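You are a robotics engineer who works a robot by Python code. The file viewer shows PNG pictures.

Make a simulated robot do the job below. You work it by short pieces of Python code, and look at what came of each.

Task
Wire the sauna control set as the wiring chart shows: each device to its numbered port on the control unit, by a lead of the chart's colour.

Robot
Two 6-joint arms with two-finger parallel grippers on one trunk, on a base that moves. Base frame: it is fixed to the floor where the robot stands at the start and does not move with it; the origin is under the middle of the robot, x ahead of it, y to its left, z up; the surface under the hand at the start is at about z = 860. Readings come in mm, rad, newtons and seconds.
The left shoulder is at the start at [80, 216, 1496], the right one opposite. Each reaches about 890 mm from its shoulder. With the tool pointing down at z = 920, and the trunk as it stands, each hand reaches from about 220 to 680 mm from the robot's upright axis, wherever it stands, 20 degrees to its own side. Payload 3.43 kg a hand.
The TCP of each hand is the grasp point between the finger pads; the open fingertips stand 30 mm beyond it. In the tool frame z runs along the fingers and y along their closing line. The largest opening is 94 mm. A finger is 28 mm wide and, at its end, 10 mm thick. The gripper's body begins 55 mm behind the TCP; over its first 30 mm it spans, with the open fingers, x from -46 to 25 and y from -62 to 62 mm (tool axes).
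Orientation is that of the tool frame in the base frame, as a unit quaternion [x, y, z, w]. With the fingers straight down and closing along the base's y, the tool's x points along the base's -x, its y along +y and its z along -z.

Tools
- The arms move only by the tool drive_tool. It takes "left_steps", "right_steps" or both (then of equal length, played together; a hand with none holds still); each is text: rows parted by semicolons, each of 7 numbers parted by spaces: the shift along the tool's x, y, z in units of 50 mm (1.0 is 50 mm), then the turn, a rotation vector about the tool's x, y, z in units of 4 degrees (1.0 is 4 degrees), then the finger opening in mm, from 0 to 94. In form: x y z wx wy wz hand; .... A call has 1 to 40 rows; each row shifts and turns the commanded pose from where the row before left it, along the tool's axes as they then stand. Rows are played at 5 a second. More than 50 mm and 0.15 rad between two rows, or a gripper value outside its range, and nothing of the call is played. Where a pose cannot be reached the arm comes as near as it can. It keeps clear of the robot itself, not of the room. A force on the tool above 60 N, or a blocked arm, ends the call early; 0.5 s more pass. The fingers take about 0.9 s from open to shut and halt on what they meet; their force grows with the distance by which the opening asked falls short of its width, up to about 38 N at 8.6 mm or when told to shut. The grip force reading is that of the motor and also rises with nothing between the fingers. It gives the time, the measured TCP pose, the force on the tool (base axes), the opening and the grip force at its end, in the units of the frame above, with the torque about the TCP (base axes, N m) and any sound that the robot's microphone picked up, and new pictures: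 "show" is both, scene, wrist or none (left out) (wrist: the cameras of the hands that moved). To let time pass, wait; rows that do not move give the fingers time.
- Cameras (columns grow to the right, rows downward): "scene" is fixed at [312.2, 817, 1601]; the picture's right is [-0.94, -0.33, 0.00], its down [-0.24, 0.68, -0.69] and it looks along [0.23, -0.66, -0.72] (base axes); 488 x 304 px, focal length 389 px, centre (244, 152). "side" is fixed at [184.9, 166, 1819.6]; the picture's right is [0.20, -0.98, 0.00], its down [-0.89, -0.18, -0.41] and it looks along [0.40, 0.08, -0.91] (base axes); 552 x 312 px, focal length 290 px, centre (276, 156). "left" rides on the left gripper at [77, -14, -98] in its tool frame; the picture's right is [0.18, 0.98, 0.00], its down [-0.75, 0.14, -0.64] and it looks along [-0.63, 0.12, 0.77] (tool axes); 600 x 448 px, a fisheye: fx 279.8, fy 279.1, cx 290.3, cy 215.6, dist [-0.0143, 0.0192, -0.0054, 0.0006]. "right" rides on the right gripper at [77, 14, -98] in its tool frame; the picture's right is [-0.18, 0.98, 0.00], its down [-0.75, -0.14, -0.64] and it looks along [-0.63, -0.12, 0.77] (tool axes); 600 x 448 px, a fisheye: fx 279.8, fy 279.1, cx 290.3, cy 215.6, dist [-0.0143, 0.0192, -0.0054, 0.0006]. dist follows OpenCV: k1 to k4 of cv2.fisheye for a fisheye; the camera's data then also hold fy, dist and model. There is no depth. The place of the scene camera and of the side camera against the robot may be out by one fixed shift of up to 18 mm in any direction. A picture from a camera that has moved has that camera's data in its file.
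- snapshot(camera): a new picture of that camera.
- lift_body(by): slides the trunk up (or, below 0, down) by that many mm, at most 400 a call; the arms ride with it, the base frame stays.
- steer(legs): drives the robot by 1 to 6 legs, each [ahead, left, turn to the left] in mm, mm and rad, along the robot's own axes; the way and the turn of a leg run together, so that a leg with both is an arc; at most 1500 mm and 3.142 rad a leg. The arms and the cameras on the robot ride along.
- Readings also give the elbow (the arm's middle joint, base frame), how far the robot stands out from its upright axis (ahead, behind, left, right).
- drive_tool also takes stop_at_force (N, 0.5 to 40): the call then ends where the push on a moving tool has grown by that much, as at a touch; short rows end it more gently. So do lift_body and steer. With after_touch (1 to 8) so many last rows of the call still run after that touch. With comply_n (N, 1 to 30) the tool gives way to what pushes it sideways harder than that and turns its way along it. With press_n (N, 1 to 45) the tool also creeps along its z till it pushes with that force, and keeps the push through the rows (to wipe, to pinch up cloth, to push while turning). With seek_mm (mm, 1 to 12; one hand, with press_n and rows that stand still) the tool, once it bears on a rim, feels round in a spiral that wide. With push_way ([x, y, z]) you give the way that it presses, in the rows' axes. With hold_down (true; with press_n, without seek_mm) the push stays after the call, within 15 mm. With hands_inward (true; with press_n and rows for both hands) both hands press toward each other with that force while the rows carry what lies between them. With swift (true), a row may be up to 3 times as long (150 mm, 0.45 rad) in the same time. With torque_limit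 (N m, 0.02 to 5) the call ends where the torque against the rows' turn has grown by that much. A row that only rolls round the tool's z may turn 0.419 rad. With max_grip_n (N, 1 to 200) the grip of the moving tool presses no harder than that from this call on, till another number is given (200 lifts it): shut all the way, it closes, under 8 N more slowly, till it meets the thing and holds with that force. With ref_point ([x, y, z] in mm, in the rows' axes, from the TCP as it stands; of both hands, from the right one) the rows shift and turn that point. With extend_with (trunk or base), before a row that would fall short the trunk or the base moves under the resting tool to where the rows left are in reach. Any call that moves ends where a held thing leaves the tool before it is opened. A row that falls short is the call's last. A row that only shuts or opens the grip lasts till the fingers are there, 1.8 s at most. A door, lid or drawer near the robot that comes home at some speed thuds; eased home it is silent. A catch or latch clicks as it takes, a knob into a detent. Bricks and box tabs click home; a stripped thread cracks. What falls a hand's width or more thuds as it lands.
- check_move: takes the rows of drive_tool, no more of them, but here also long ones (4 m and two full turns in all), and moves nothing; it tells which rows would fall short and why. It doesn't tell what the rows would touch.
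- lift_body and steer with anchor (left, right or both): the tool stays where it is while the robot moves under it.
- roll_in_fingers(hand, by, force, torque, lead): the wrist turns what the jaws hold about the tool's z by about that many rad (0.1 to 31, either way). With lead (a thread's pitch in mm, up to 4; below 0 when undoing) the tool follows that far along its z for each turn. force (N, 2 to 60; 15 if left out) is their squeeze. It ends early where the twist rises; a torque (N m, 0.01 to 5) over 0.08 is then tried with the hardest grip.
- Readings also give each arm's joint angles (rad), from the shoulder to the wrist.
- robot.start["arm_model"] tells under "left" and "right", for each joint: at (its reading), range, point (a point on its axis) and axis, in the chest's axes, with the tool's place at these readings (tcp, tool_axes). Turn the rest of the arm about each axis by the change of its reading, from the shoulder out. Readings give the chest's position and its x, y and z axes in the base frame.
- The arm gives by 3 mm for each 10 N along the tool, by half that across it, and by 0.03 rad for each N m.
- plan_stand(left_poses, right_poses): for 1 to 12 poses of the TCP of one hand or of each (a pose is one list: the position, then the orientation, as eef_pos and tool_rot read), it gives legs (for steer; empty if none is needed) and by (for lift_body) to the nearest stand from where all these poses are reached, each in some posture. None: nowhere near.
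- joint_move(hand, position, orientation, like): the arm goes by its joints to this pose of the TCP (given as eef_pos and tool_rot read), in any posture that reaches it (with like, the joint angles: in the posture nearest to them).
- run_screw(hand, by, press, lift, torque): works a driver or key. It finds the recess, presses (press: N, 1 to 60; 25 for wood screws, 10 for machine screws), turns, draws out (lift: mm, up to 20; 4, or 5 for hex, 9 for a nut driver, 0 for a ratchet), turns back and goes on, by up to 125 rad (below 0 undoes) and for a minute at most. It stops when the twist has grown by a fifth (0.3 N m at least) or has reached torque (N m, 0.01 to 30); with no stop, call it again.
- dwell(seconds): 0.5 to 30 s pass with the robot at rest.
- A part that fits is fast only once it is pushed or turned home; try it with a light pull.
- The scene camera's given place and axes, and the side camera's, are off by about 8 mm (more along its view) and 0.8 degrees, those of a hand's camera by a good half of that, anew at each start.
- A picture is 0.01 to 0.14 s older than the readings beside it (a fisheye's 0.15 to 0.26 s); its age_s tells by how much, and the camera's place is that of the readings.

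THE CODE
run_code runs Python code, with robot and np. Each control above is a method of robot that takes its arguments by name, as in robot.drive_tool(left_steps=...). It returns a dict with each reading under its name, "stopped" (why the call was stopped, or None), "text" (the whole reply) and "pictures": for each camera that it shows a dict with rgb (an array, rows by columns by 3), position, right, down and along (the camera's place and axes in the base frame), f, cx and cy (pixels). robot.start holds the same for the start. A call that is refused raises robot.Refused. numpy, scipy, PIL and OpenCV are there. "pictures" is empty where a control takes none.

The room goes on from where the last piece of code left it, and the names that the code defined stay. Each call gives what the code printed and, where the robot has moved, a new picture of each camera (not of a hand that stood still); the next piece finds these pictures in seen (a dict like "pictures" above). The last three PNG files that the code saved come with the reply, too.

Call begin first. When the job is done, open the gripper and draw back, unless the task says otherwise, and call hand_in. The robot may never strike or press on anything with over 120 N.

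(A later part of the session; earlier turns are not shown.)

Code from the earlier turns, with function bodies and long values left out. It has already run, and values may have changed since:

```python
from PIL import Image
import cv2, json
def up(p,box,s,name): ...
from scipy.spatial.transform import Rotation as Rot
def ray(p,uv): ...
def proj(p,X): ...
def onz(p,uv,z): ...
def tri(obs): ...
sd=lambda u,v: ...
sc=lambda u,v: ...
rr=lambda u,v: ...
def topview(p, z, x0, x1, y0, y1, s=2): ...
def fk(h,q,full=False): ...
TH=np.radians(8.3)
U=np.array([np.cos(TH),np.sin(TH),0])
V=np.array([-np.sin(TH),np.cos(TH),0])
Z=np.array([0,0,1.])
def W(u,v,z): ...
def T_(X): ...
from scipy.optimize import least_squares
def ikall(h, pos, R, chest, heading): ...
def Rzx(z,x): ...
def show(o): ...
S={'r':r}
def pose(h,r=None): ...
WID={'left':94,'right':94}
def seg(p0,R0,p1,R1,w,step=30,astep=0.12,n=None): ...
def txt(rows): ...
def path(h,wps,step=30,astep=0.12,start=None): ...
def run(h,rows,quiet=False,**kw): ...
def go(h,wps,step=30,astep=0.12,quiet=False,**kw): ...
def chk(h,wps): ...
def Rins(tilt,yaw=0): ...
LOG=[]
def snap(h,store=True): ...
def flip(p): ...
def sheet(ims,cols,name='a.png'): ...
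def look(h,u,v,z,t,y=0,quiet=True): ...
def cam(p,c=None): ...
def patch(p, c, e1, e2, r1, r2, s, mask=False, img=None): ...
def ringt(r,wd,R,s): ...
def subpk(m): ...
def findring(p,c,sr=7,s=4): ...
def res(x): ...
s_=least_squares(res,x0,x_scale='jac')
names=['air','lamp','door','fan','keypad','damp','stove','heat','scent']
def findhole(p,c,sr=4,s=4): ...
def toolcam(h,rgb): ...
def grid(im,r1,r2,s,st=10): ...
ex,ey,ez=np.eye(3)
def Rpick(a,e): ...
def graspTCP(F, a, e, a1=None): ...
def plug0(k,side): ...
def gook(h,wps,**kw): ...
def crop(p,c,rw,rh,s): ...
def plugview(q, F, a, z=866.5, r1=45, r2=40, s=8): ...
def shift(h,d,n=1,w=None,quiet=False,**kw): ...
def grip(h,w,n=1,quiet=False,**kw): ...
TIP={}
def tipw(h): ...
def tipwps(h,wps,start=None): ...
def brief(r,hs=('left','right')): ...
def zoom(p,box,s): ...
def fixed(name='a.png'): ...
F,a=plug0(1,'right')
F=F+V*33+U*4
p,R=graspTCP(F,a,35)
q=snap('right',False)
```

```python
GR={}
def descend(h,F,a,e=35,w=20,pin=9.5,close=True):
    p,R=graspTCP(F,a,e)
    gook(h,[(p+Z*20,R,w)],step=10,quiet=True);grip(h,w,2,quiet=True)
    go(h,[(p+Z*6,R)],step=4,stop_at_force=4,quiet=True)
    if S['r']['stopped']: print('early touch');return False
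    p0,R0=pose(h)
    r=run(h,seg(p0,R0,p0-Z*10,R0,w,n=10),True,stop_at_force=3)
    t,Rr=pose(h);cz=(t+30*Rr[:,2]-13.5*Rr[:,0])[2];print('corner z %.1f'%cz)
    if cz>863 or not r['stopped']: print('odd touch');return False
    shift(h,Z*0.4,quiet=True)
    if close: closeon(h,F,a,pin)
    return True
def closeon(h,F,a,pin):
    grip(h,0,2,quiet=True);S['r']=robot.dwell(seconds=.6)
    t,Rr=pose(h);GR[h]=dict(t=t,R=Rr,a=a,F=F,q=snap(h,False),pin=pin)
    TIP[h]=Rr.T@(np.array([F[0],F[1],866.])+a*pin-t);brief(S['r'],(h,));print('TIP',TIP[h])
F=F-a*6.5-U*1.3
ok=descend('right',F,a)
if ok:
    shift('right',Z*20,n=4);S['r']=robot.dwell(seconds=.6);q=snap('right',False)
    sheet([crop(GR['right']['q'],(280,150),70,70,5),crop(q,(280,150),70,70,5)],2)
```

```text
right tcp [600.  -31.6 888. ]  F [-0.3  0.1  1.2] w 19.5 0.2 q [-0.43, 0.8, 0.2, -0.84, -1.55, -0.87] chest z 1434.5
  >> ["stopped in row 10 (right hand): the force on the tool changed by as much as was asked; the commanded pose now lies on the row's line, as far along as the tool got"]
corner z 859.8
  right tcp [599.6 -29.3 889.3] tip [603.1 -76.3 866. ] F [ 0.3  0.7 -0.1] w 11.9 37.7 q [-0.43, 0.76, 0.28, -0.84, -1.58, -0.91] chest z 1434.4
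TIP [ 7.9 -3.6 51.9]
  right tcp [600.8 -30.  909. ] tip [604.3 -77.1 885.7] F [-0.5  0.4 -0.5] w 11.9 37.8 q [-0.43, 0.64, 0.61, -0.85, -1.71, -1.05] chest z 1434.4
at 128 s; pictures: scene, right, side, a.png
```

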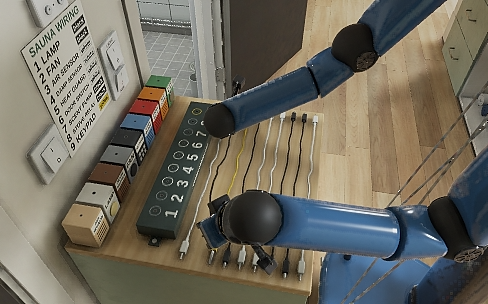

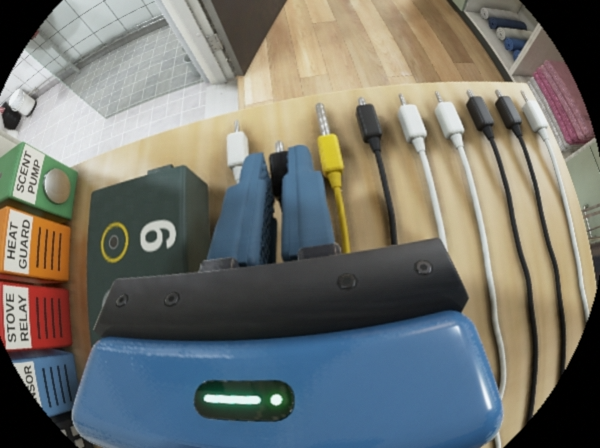

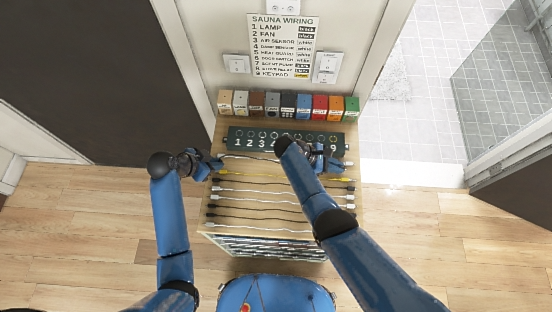

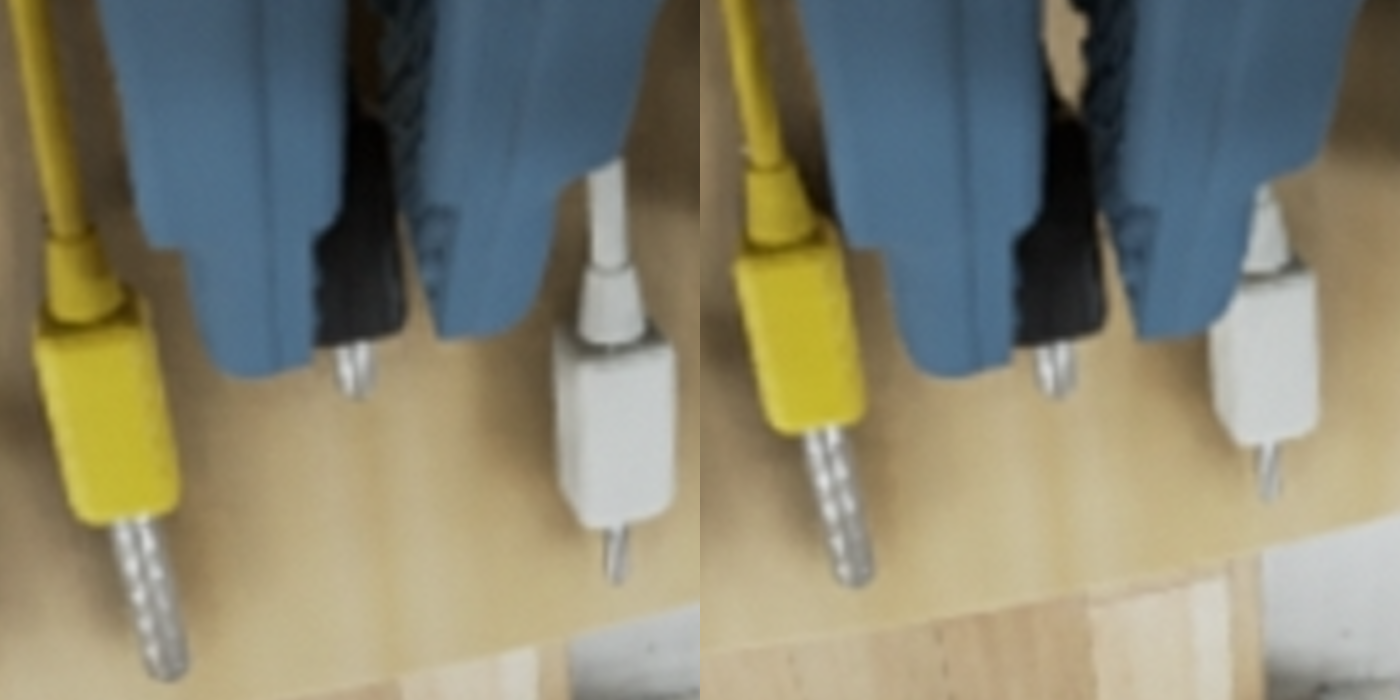

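```python
def fit(zfix):
    f=lambda x:np.concatenate([res(x),[(x[12:39].reshape(9,3)[:,2].mean()-zfix)/.1]])
    s=least_squares(f,s_.x,x_scale='jac');return s
out=[];FITS={}
for zf in(893.5,892):
    s=fit(zf);FITS[zf]=s.x;print(zf,s.cost,s_.cost,s.x[:12].round(4).tolist(),T_(s.x[12:39].reshape(9,3))[[0,4,8]])
    CAL={'left':s.x[:6].copy(),'right':s.x[6:12].copy()}
    for h,n in(('right',12),('left',15)):
        p=toolcam(h,LOG[n]['rgb'])
        for y in(47,-47): out.append(grid(patch(p,np.array([0,y,20]),ex,ez,30,20,6),30,20,6))
sheet(out,4)
```

```text
893.5 35.327586280531214 33.120791758521136 [4.0133, -0.4279, 0.8748, 0.0011, -0.0042, -0.0074, 4.2455, 1.2308, -0.1051, 0.0049, -0.0011, 0.0134] [[711.4 305.8 893.2]
 [711.  137.8 893.5]
 [710.6 -29.7 893.9]]
892 40.4277007357043 33.120791758521136 [4.0484, -1.4766, 1.754, 0.001, -0.0042, -0.0073, 4.1197, 0.1488, 0.7536, 0.0047, -0.0012, 0.0136] [[711.5 305.9 891.7]
 [711.1 137.7 892. ]
 [710.7 -29.9 892.4]]
at 128 s; pictures: a.png
```

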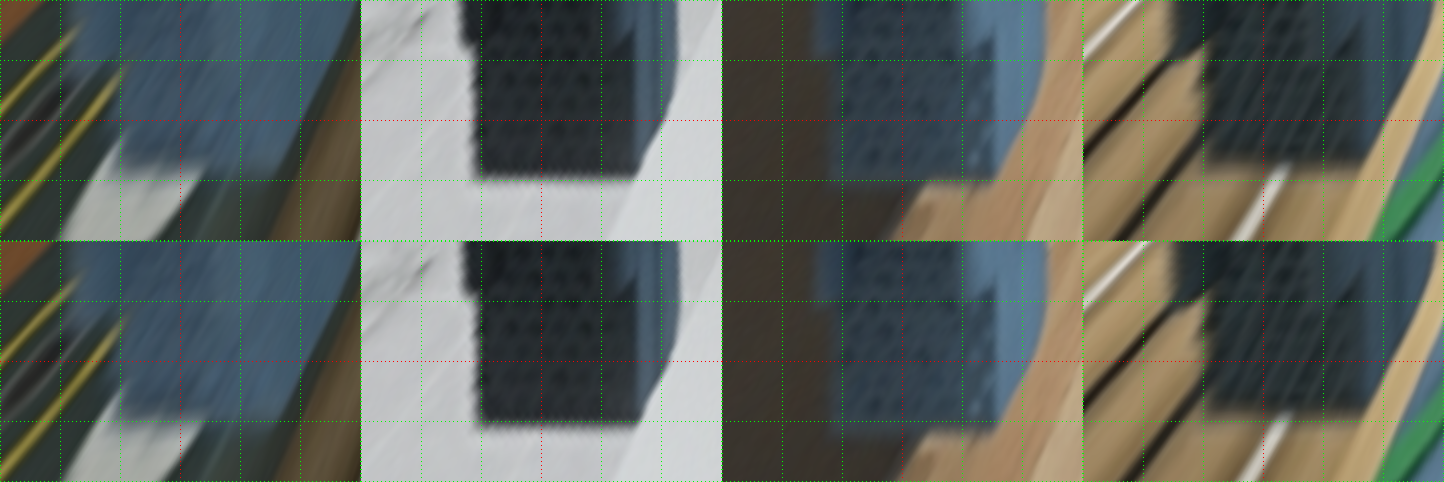

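```python
x=FITS[893.5];CAL={'left':x[:6].copy(),'right':x[6:12].copy()}
PORT={i:W(711.4-.1*(i-1),305.8-41.95*(i-1),893.5) for i in range(1,10)}
DEV={n:W(838.7,369.9-58.05*k,933) for k,n in enumerate(names)}
def tipfrompx(h,uv,e=35,hh=5.6):
    o,d=ray(cam(toolcam(h,None)),uv);e=np.radians(e);n=np.array([np.cos(e),0,-np.sin(e)]);C1=np.array([-13.5,0,30])
    return o+d*(hh+n@(C1-o))/(n@d)
print(tipfrompx('left',(286.6,142.6)),tipfrompx('right',(278.4,140.4)),TIP)
TIP['left']=tipfrompx('left',(286.6,142.6));TIP['right']=tipfrompx('right',(278.4,140.4))
gook('right',tipwps('right',[(W(600,-70,925),None),(W(595,0,930),Rins(35,45))]),step=15,astep=.09)
```

```text
[ 8.9 -1.1 52.3] [ 9.8  0.2 53.5] {'left': array([ 8. ,  0.4, 51.2]), 'right': array([ 7.9, -3.6, 51.9])}
  right tcp [579.1 -19.3 979.7] tip [595.   -3.1 930.3] F [ 0.2  0.4 -0.4] w 11.9 37.9 q [0.04, 0.09, 1.82, 0.44, -1.48, -0.78] chest z 1434.4
at 133 s; pictures: scene, right, side
```

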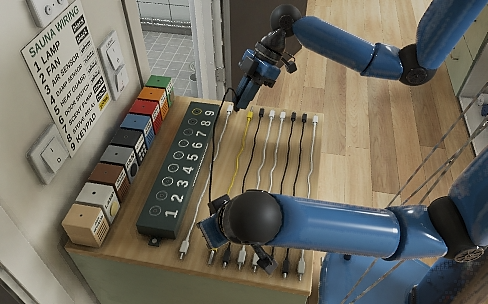

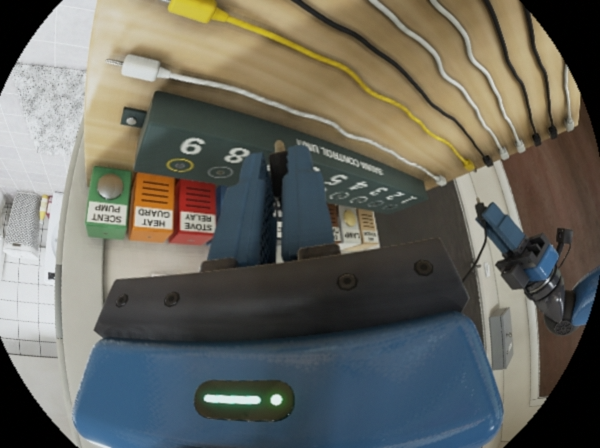

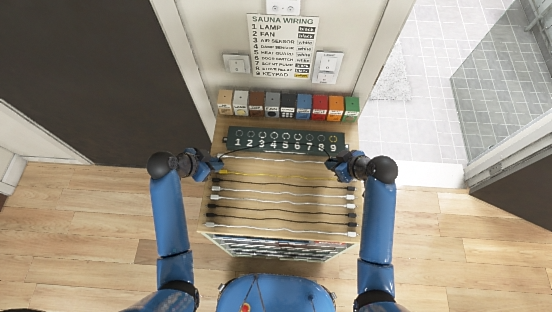

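```python
def segtip(h,p0,R0,t1,R1,n,w,tip):
    t0=p0+R0@tip;rv=Rot.from_matrix(R0.T@R1).as_rotvec();rows=[];p,R=p0,R0
    for i in range(1,n+1):
        Ri=R0@Rot.from_rotvec(rv*i/n).as_matrix();pi=t0+(t1-t0)*i/n-Ri@tip
        rows.append([*(R.T@(pi-p)/50),*(np.degrees(rv/n)/4),w]);p,R=pi,Ri
    return rows,p,R
NTIP=np.array([9.,0,52.5])
def plan2(steps,step=20,astep=.1):
    # steps: list of dict hand->(tip,R[,w])
    hs=[h for h in('left','right') if any(h in s for s in steps)]
    st={h:pose(h) for h in hs};rows={h:[] for h in hs};w=dict(WID)
    for s in steps:
        tg={};n=1
        for h in hs:
            tip=TIP.get(h,NTIP);p,R=st[h];t0=p+R@tip;e=s.get(h,(None,None))
            t1=t0 if e[0] is None else np.array(e[0],float);R1=R if e[1] is None else e[1]
            if len(e)>2: w[h]=e[2]
            tg[h]=(t1,R1);n=max(n,int(np.ceil(np.linalg.norm(t1-t0)/step)),int(np.ceil(np.linalg.norm(Rot.from_matrix(R.T@R1).as_rotvec())/astep)))
        for h in hs:
            rr_,p,R=segtip(h,*st[h],*tg[h],n,w[h],TIP.get(h,NTIP));rows[h]+=rr_;st[h]=(p,R)
    return rows
def chk2(steps):
    rows=plan2(steps,80,.3)
    return robot.check_move(**{h+'_steps':txt(rows[h]) for h in rows})['text']
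def go2(steps,step=20,astep=.1,quiet=False,check=True,**kw):
    if check:
        t=chk2(steps)
        if 'every row' not in t: raise RuntimeError(t)
    rows=plan2(steps,step,astep);n=len(next(iter(rows.values())));k=int(np.ceil(n/np.ceil(n/40)))
    for i in range(0,n,k):
        r=robot.drive_tool(**{h+'_steps':txt(rows[h][i:i+k]) for h in rows},**kw);S['r']=r
        for h in rows: WID[h]=rows[h][i:i+k][-1][6]
        if r['stopped'] or 'out of reach' in r['text']: brief(r,list(rows));raise RuntimeError('stopped')
    if not quiet: brief(r,list(rows))
    return r
def trunk(z,anchor='both'):
    d=z-S['r']['chest position'][2]
    if abs(d)<5: return
    S['r']=robot.lift_body(by=float(d),**({'anchor':anchor} if anchor else {}));brief(S['r'])
ch=np.array(S['r']['chest position']);print(T_(ch))
for zc in(1380,1340):
  c=ch.copy();c[2]=zc;print(zc)
  for h,X,y in[('right',PORT[1],20),('right',PORT[5],10),('right',PORT[9],0),('right',DEV['fan'],15),('right',DEV['damp'],10),('right',DEV['scent'],0),('left',DEV['lamp'],-10),('left',DEV['keypad'],-15),('left',DEV['stove'],-20),('left',PORT[7],-15),('left',PORT[8],-15)]:
    R=Rins(35,y);print(h,T_(X),show(ikall(h,X-Z*14-R@NTIP,R,c,TH)[:1]))
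```

```text
[  35.3  132.3 1434.4]
1380
right [711.4 305.8 893.5] -0.63 0.68 0.92 -0.19 -1.02 0.34 m=0.88
right [711.  138.  893.5] -0.41 0.42 1.37 -0.14 -1.19 0.24 m=0.81
right [710.6 -29.8 893.5] -0.12 0.30 1.54 -0.07 -1.24 0.12 m=0.77
right [838.7 195.8 933. ] -0.39 1.03 0.38 -0.10 -0.80 0.18 m=0.34
right [838.7  79.6 933. ] -0.23 0.78 0.86 -0.04 -1.03 0.07 m=0.82
right [838.7 -94.5 933. ] 0.02 0.71 1.00 0.01 -1.10 -0.02 m=0.91
left [838.7 311.9 933. ] -0.02 0.72 0.98 0.10 -1.10 -0.17 m=0.91
left [838.7 137.7 933. ] -0.29 0.84 0.75 -0.02 -0.98 0.03 m=0.71
left [838.7  21.6 933. ] 
left [710.8  54.1 893.5] -0.51 0.51 1.23 -0.16 -1.14 0.27 m=0.87
left [710.7  12.1 893.5] -0.58 0.58 1.10 -0.20 -1.10 0.35 m=0.90
1340
right [711.4 305.8 893.5] -0.63 0.68 1.05 -0.18 -1.14 0.31 m=0.86
right [711.  138.  893.5] -0.41 0.43 1.47 -0.14 -1.31 0.23 m=0.70
right [710.6 -29.8 893.5] -0.12 0.32 1.64 -0.07 -1.36 0.11 m=0.65
right [838.7 195.8 933. ] -0.39 0.96 0.64 -0.09 -1.00 0.15 m=0.61
right [838.7  79.6 933. ] -0.23 0.79 0.98 -0.04 -1.15 0.06 m=0.85
right [838.7 -94.5 933. ] 0.02 0.72 1.10 0.01 -1.21 -0.02 m=0.80
left [838.7 311.9 933. ] -0.02 0.73 1.09 0.09 -1.21 -0.16 m=0.80
left [838.7 137.7 933. ] -0.29 0.84 0.88 -0.02 -1.11 0.03 m=0.85
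left [838.7  21.6 933. ] -0.44 1.17 0.22 -0.07 -0.78 0.13 m=0.18
left [710.8  54.1 893.5] -0.51 0.52 1.33 -0.15 -1.26 0.25 m=0.75
left [710.7  12.1 893.5] -0.58 0.59 1.22 -0.19 -1.22 0.33 m=0.79
at 133 s; pictures: none, as the robot has not moved
```

```python
go2([{'left':(W(600,345,960),Rins(35,-20)),'right':(W(600,30,960),Rins(35,20))}])
trunk(1380)
go2([{'left':(W(700,570,980),Rins(35,-20)),'right':(PORT[1]+Z*50,Rins(35,20))},{'right':(PORT[1]+Z*8,None)}])
S['r']=robot.dwell(seconds=.8)
def holeview(h,X,name='a.png',s=10,r=35):
    q=snap(h,False);c=cam(q);tp=proj(cam(toolcam(h,None)),TIP[h]);hp=proj(c,X)
    im=crop(q,tp,r,r,s)
    def mk(uv,col):
        x,y=(tp[0]+r-uv[0])*s,(tp[1]+r-uv[1])*s;cv2.circle(im,(int(round(x)),int(round(y))),2,col,-1)
    t=tipw(h);mk(tp,(255,0,0));mk(hp,(0,255,0));mk(proj(c,[t[0],t[1],X[2]]),(255,255,0))
    top=grid(patch(q,X,-V,-U,20,20,17),20,20,17,5)
    if name: sheet([im,top],2,name)
    print('tip-hole',T_(t-X));return q,im,top
q=holeview('right',PORT[1])
```

```text
left tcp [ 578.6  354.5 1008.4] tip [599.9 345.7 960.6] F [-0.6 -0.9 -0.8] w 11.8 38.0 q [0.13, 0.04, 1.97, 0.27, -1.45, -0.43] chest z 1434.4
  right tcp [ 576.5   25.2 1010.1] tip [598.   33.  960.7] F [-0.9  0.5 -0.3] w 11.9 38.0 q [-0.19, 0.05, 1.97, 0.09, -1.41, -0.14] chest z 1434.4
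  left tcp [ 579.1  354.3 1008.8] tip [599.9 345.6 960.8] F [-0.4  0.8 -0.7] w 11.8 38.0 q [0.13, 0.1, 2.07, 0.27, -1.62, -0.39] chest z 1382.6
  right tcp [ 577.6   25.2 1009.4] tip [599.1  33.1 960.1] F [-0.2 -0.4 -0.4] w 11.9 38.3 q [-0.19, 0.11, 2.07, 0.09, -1.57, -0.13] chest z 1382.6
  left tcp [ 679.4  579.2 1027.5] tip [700.5 570.7 979.6] F [-0.4  0.5  0.4] w 11.8 37.8 q [0.54, 0.56, 1.45, 0.46, -1.59, -0.78] chest z 1382.5
  right tcp [689.4 298.5 950.1] tip [710.4 306.2 900.5] F [-0.  -0.1 -1.3] w 11.9 37.5 q [-0.64, 0.68, 0.99, -0.18, -1.09, 0.32] chest z 1382.5
tip-hole [-1.   0.2  7. ]
at 141 s; pictures: scene, right, left, side, a.png
```

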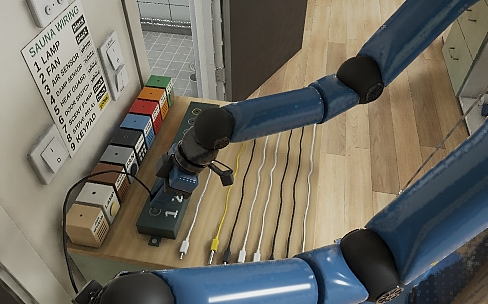

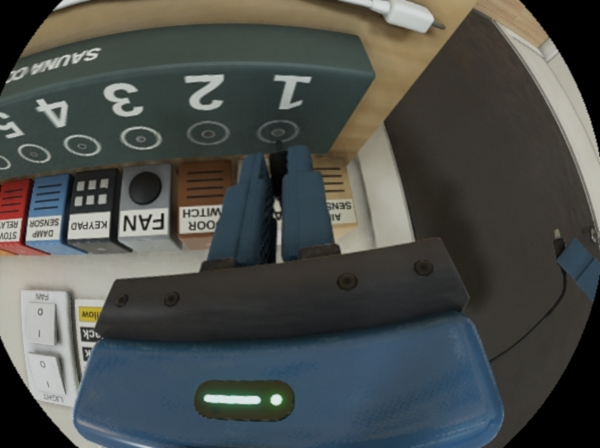

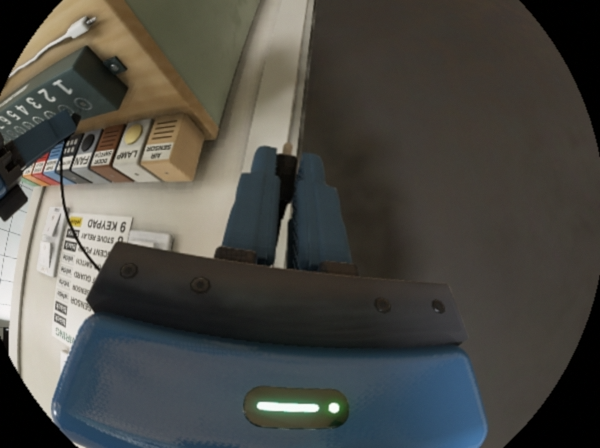

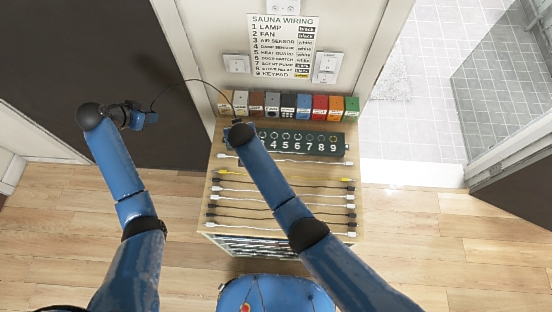

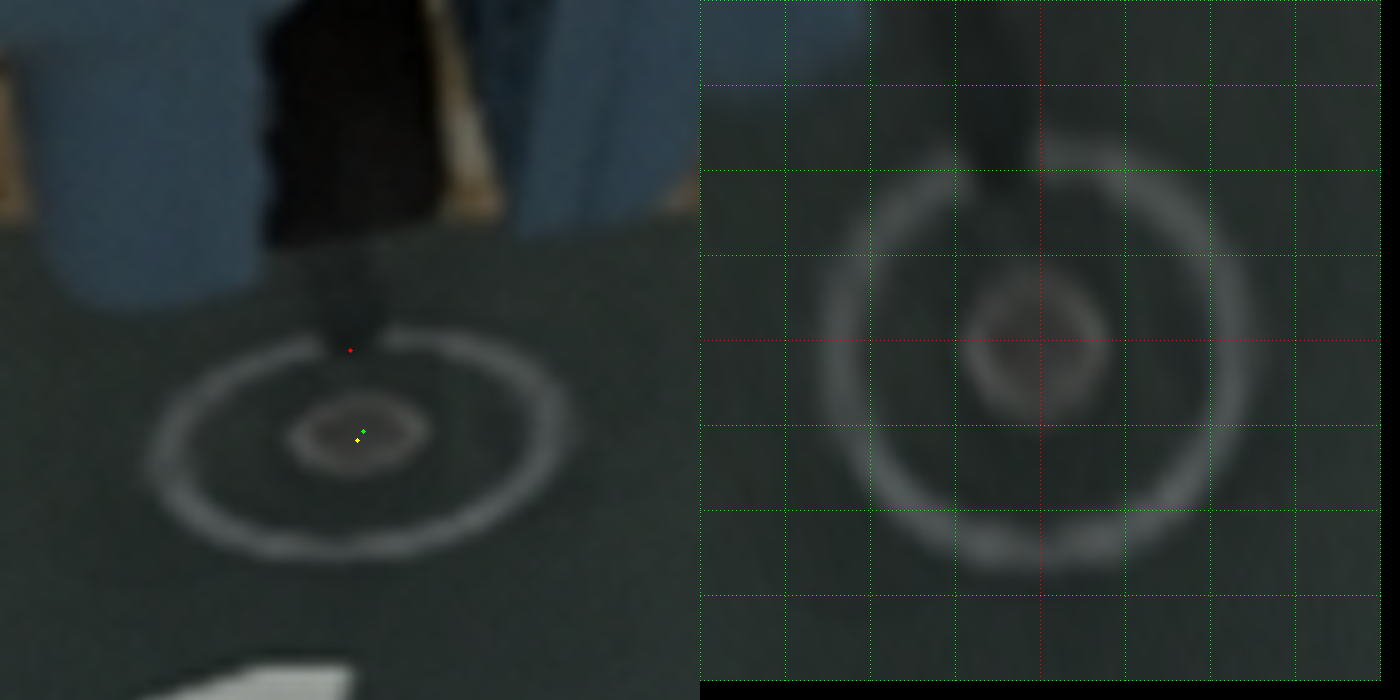

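```python
def fz(h):
    S['r']=robot.dwell(seconds=.6);return T_(np.array(S['r'][h+'_wrist_force']))
shift('right',U*0.6-Z*3,n=2,quiet=True)
r=shift('right',-Z*15,n=20,stop_at_force=3)
print(fz('right'))
q=holeview('right',PORT[1])
```

```text
right tcp [690.  297.9 941.7] tip [710.9 305.7 892.1] F [ 0.1  1.5 -1.3] w 11.9 37.7 q [-0.63, 0.69, 0.96, -0.18, -1.07, 0.32] chest z 1382.5
  >> ["stopped in row 10 (right hand): the force on the tool changed by as much as was asked; the commanded pose now lies on the row's line, as far along as the tool got"]
[ 1.2  1.9 -0.2]
tip-hole [-0.2  0.5 -0.1]
at 145 s; pictures: scene, right, side, a.png
```

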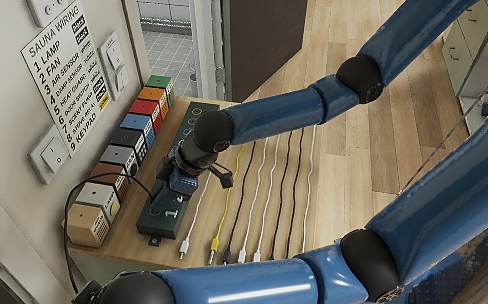

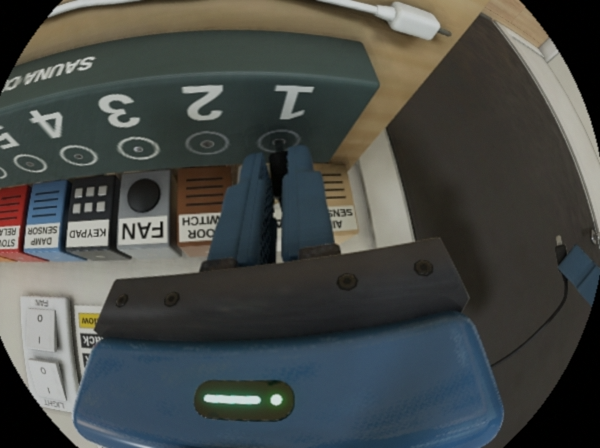

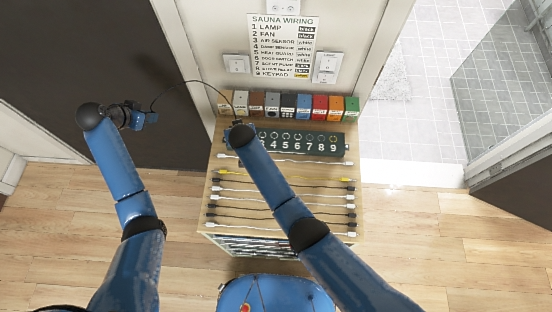

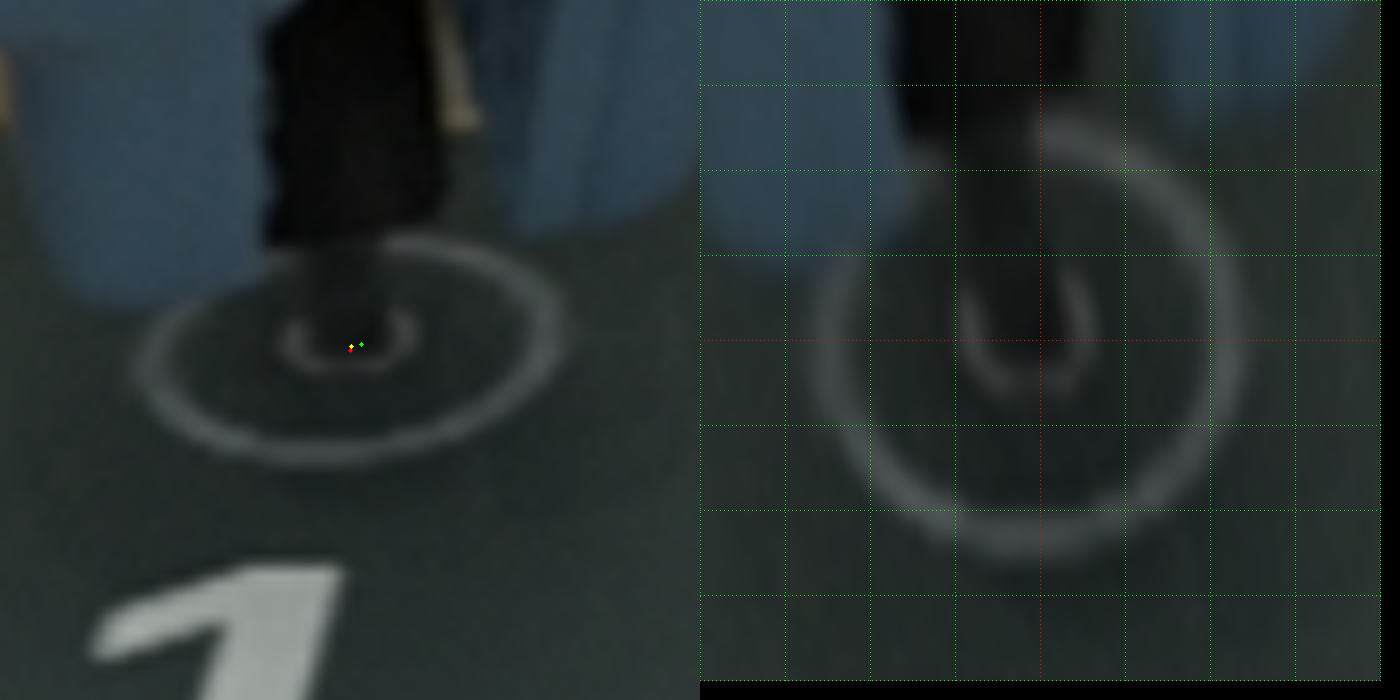

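```python
def stepin(h,X,dz=1.5,nmax=12,fmax=14,lat=None):
    f=fz(h);tot=0
    for i in range(nmax):
        l=np.clip(f[:2]*0.13,-.6,.6)
        r=shift(h,U*l[0]+V*l[1]-Z*dz,quiet=True);tot+=dz
        ex_=[s for s in r['text'].split('\n') if 'sound' in s or 'click' in s or 'hear' in s]
        f=fz(h);ex_+=[s for s in S['r']['text'].split('\n') if 'sound' in s or 'click' in s or 'hear' in s]
        print('%.1f'%tot,'tip',T_(tipw(h)-X),'F',f,'T',np.round(T_(np.array(S['r'][h+'_wrist_torque'])),2).tolist(),ex_)
        if f[2]>fmax or r['stopped']: break
    return f
stepin('right',PORT[1],1.2,12,14)
q=holeview('right',PORT[1])
```

```text
1.2 tip [-0.2 -0.4 -1.3] F [-0.5  0.3  1.7] T [0.02, -0.05, 0.03] []
2.4 tip [-0.2 -0.4 -1.6] F [-0.2 -1.1  2.8] T [0.0, -0.06, 0.02] []
3.6 tip [-0.3  0.3 -2.5] F [-0.9 -0.9  4.6] T [-0.01, -0.04, 0.01] []
4.8 tip [-1.2  0.8 -4.4] F [-0.7 -0.6  4.4] T [0.01, -0.08, 0.02] []
6.0 tip [-1.   0.7 -4.6] F [ 0.4 -1.5  5.7] T [0.04, -0.17, -0.02] []
7.2 tip [-0.9 -1.3 -2.7] F [-0.3  0.   6.6] T [0.1, -0.1, 0.03] []
8.4 tip [-0.9 -1.3 -3.1] F [0.8 1.1 8. ] T [0.08, -0.21, 0.01] []
9.6 tip [ 0.8  0.7 -3.9] F [-1.5  1.5  8.3] T [0.06, -0.13, 0.0] []
10.8 tip [ 0.7  0.6 -4.1] F [ 1.1 -1.4 10.6] T [0.02, -0.21, -0.02] []
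12.0 tip [-1.5  0.  -4.9] F [-1.7 -0.5 11.2] T [0.07, -0.17, -0.01] []
13.2 tip [ 0.5  0.9 -8.6] F [ 0.2 -0.   7.6] T [0.12, -0.24, 0.02] ['heard: snap']
14.4 tip [-0.1 -0.1 -8.9] F [ 0.3 -0.1  9.2] T [0.11, -0.22, 0.04] []
tip-hole [-0.1 -0.1 -8.9]
at 158 s; pictures: scene, right, side, a.png
```

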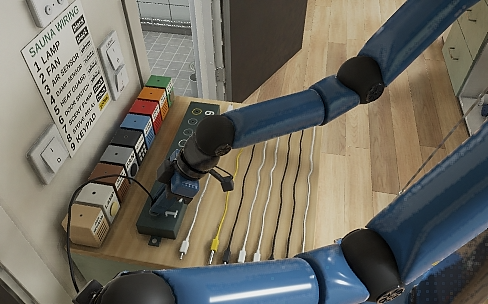

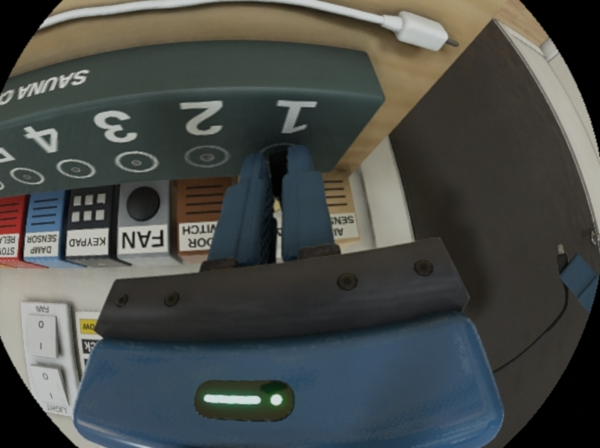

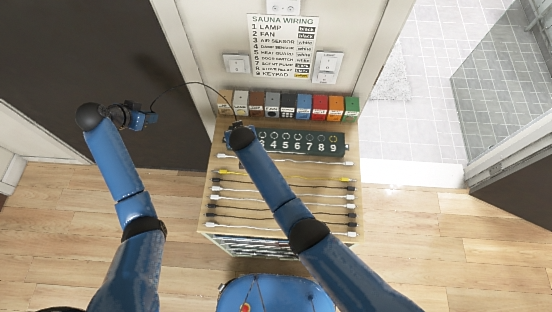

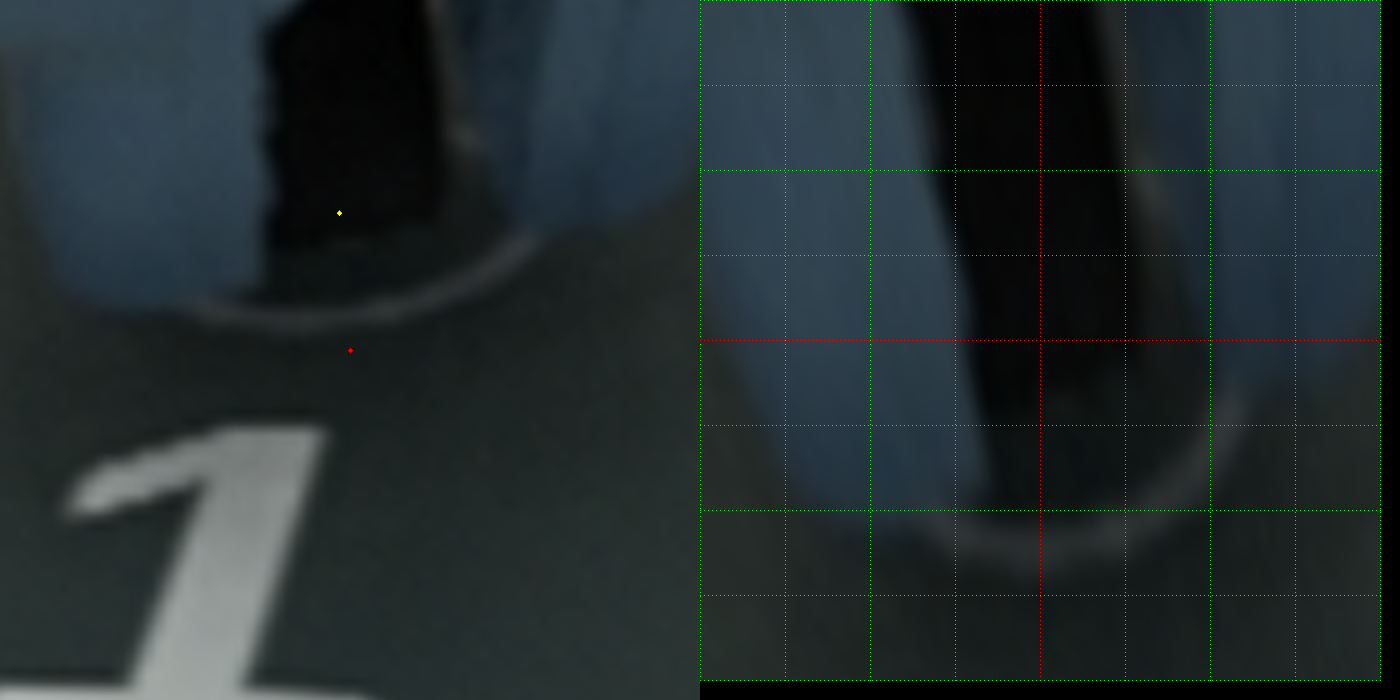

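```python
f=stepin('right',PORT[1],1.5,5,15)
def unload(h,X,target=-2.0):
    for i in range(8):
        f=fz(h)
        if f[2]<target+.8: break
        l=np.clip(f[:2]*0.13,-.6,.6)
        shift(h,U*l[0]+V*l[1]+Z*np.clip((f[2]-target)*.35,.4,4),quiet=True)
    print('unloaded F',f,'tip',T_(tipw(h)-X))
unload('right',PORT[1])
q=holeview('right',PORT[1])
```

```text
1.5 tip [-0.1 -0.  -9.3] F [0.2 0.5 9.8] T [0.07, -0.2, 0.0] []
3.0 tip [-0.2  0.1 -9.3] F [-0.5 -2.5 12.5] T [0.05, -0.25, -0.02] []
4.5 tip [-0.1  0.1 -9.3] F [-0.5 -1.  14.2] T [0.05, -0.27, -0.02] []
6.0 tip [-0.2  0.8 -9.1] F [ 0.  -0.6 16.7] T [0.03, -0.29, -0.04] []
unloaded F [-0.6  1.9 -2.4] tip [-0.2  0.3 -8.5]
tip-hole [-0.2  0.3 -8.5]
at 168 s; pictures: scene, side, a.png
```

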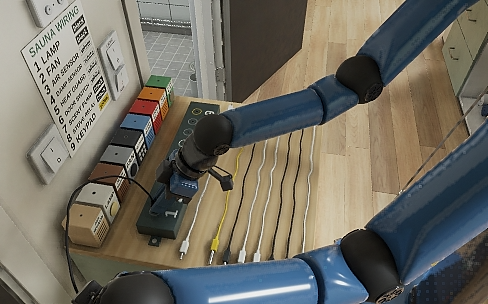

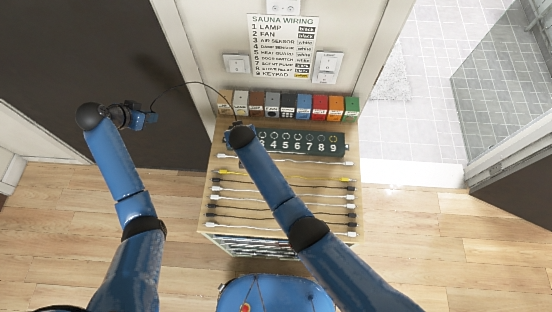

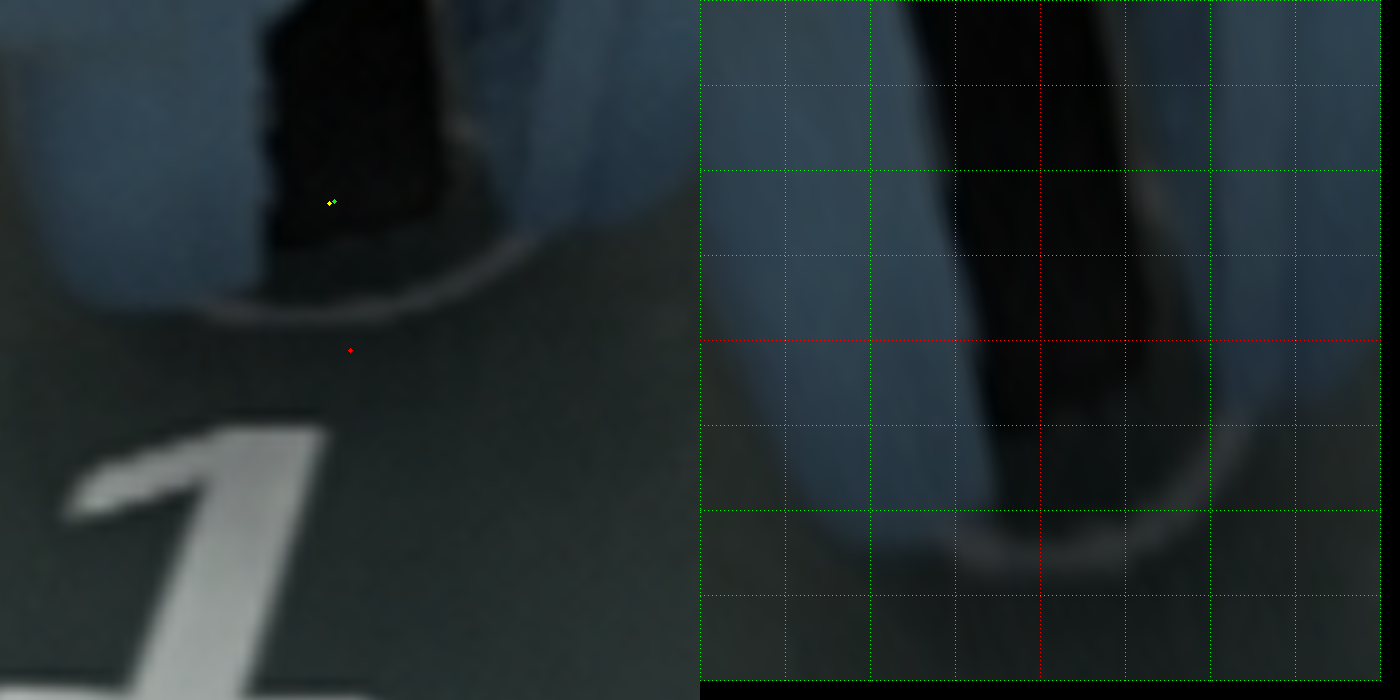

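```python
def release(h,w=24,back=55):
    shift(h,-Z*3.5,n=2,quiet=True);print('F before release',fz(h))
    grip(h,w,2,quiet=True);p,R=pose(h)
    shift(h,Z*2-R[:,2]*back,n=8,stop_at_force=5);TIP.pop(h,None);S['r']=robot.dwell(seconds=.6)
def seated(h,X,s=7,r=45,gain=1.6):
    q=snap(h,False);im=crop(q,proj(cam(q),X+Z*12),r,r,s);return np.clip(255*(im/255.)**(1/gain),0,255).astype(np.uint8)
release('right')
i1=seated('right',PORT[1])
go2([{'right':(W(600,200,960),Rins(35,20))},{'right':(W(620,40,980),Rins(45,60),60)}])
S['r']=robot.dwell(seconds=.6)
sheet([i1,seated('left',PORT[1])],2)
```

```text
F before release [0.7 0.9 4.5]
  right tcp [659.3 284.5 978.7] tip [680.  292.4 929.1] F [-0.3 -0.2  1. ] w 23.6 0.1 q [-0.65, 0.58, 1.26, -0.17, -1.26, 0.3] chest z 1382.4
  right tcp [ 606.3   13.2 1023.5]  F [-0.4 -0.7  1.3] w 59.9 0.1 q [0.07, 0.25, 1.84, 0.7, -1.66, -0.9] chest z 1382.3
at 177 s; pictures: scene, right, side, a.png
```

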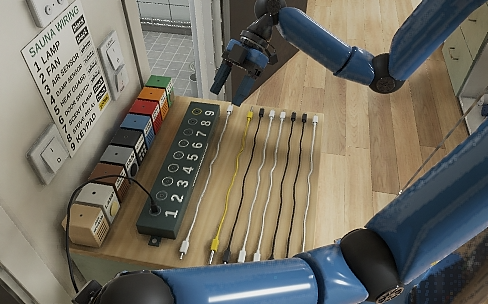

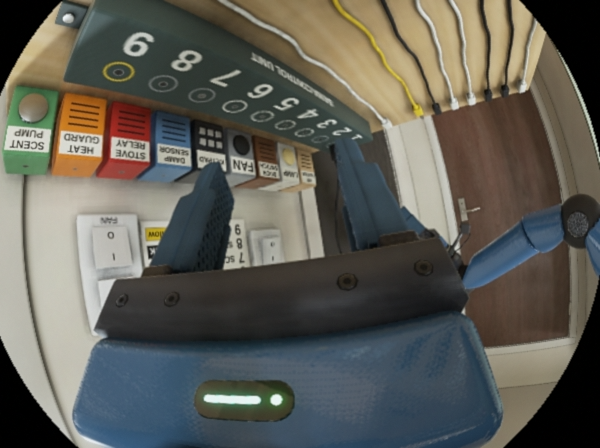

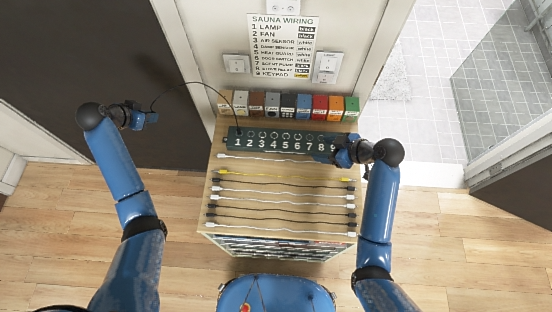

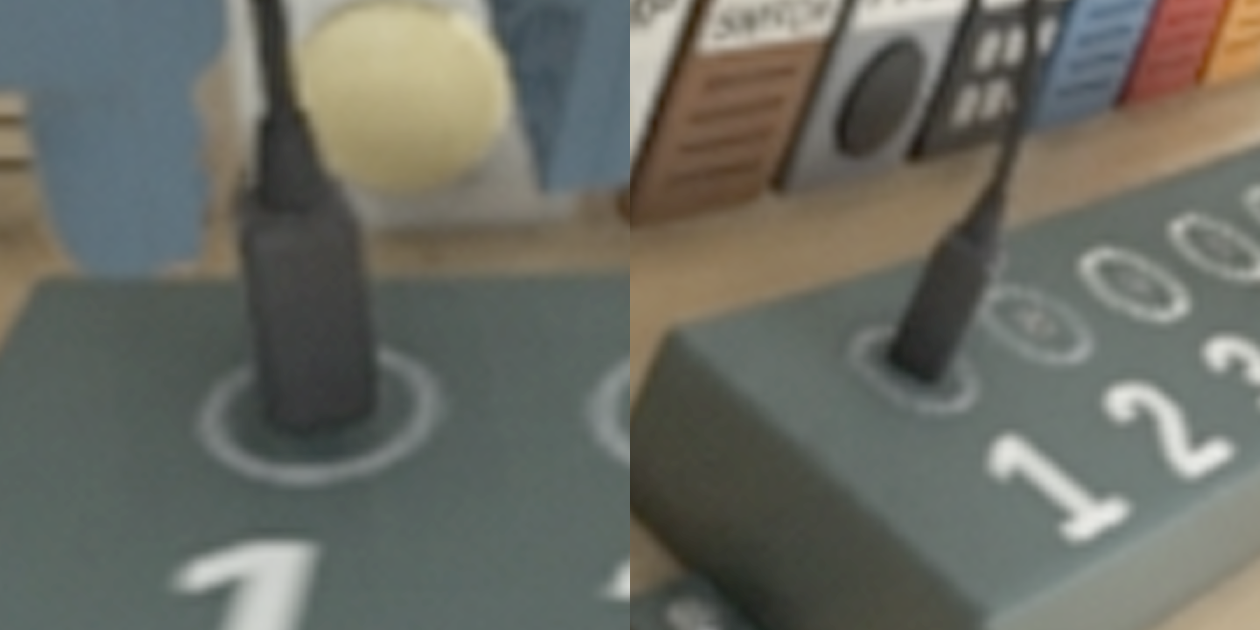

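```python
out=[]
for n,u in((1,897),(19,897),(22,897),(23,897),(7,897),(6,897),(5,897),(25,897)):
    out.append(grid(patch(LOG[n],W(u,137,1040),-V,-Z,300,120,1.2),300,120,1.2,50))
sheet(out,2)
```

```text
at 177 s; pictures: a.png
```

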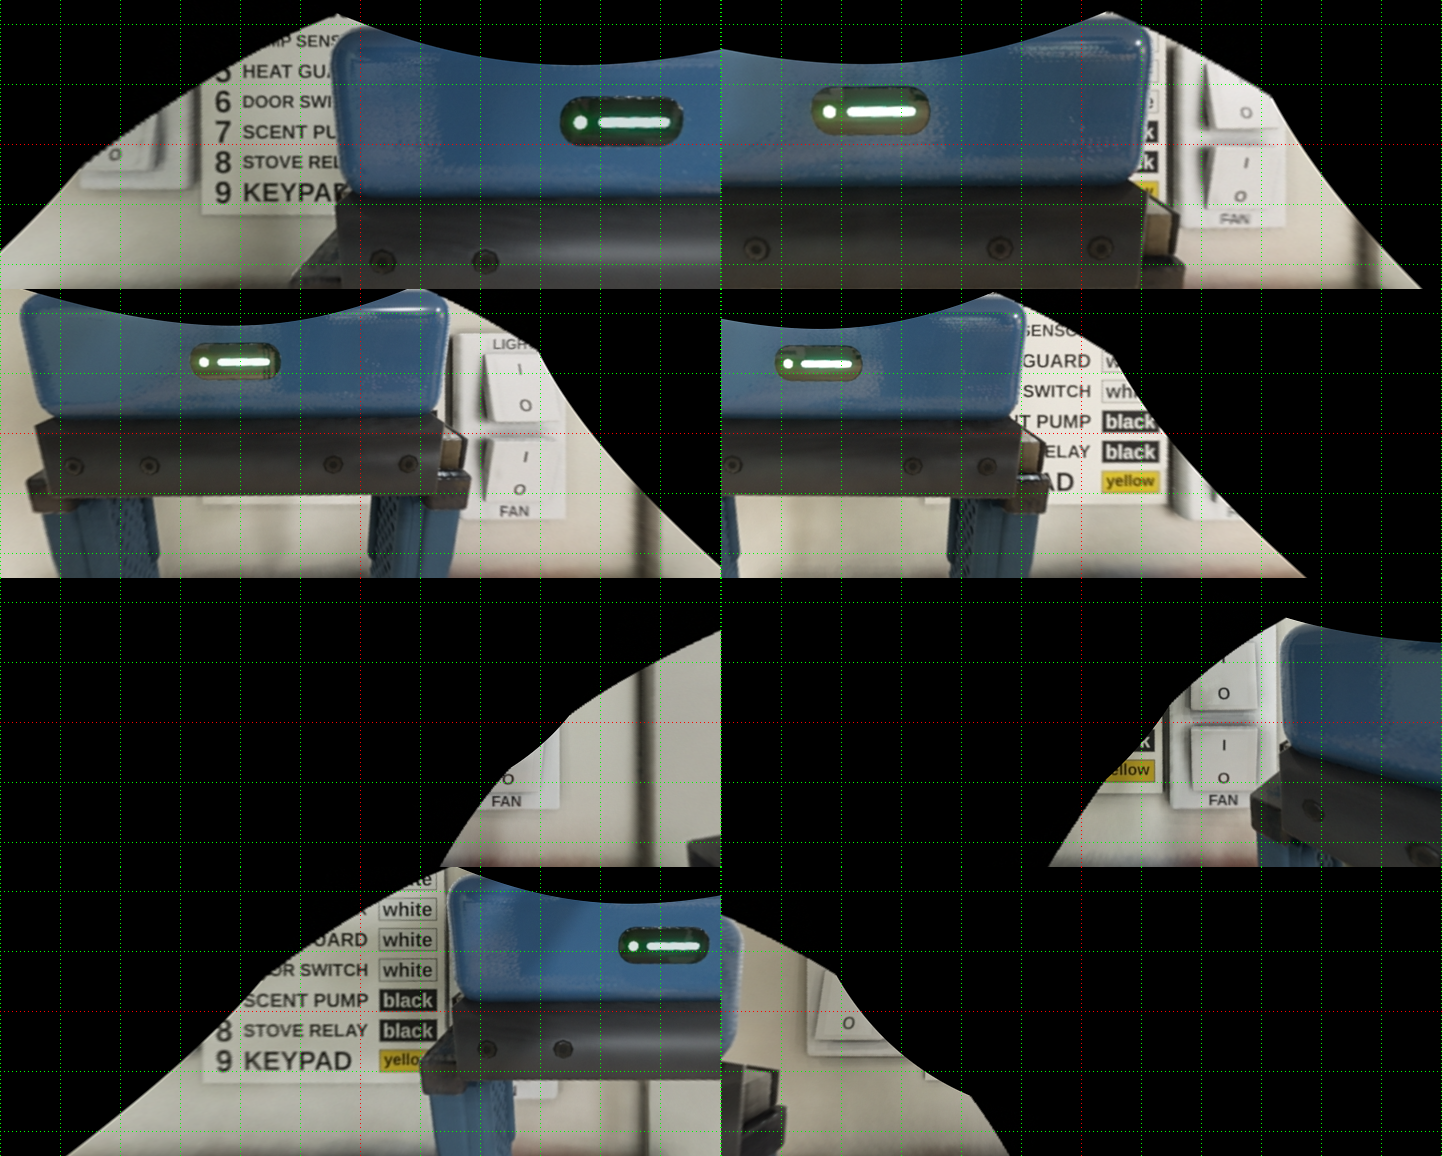

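```python
X=DEV['lamp']
go2([{'left':(W(770,430,985),Rins(35,-50))},{'left':(X+Z*35,None)}],step=12)
go2([{'left':(X+Z*7,None)}],step=5,stop_at_force=3)
S['r']=robot.dwell(seconds=.8)
q=holeview('left',X)
```

```text
left tcp [ 825.   329.3 1016. ] tip [838.7 311.3 968. ] F [ 0.4  1.2 -0.4] w 11.8 37.5 q [0.11, 0.96, 0.66, 0.52, -1.29, -1.04] chest z 1382.3
  left tcp [824.7 331.1 986.4] tip [838.5 313.2 938.4] F [-0.8 -0.7  0.2] w 11.8 38.2 q [0.12, 0.99, 0.51, 0.54, -1.19, -1.11] chest z 1382.3
tip-hole [0.2 1.1 5.8]
at 186 s; pictures: scene, left, side, a.png
```

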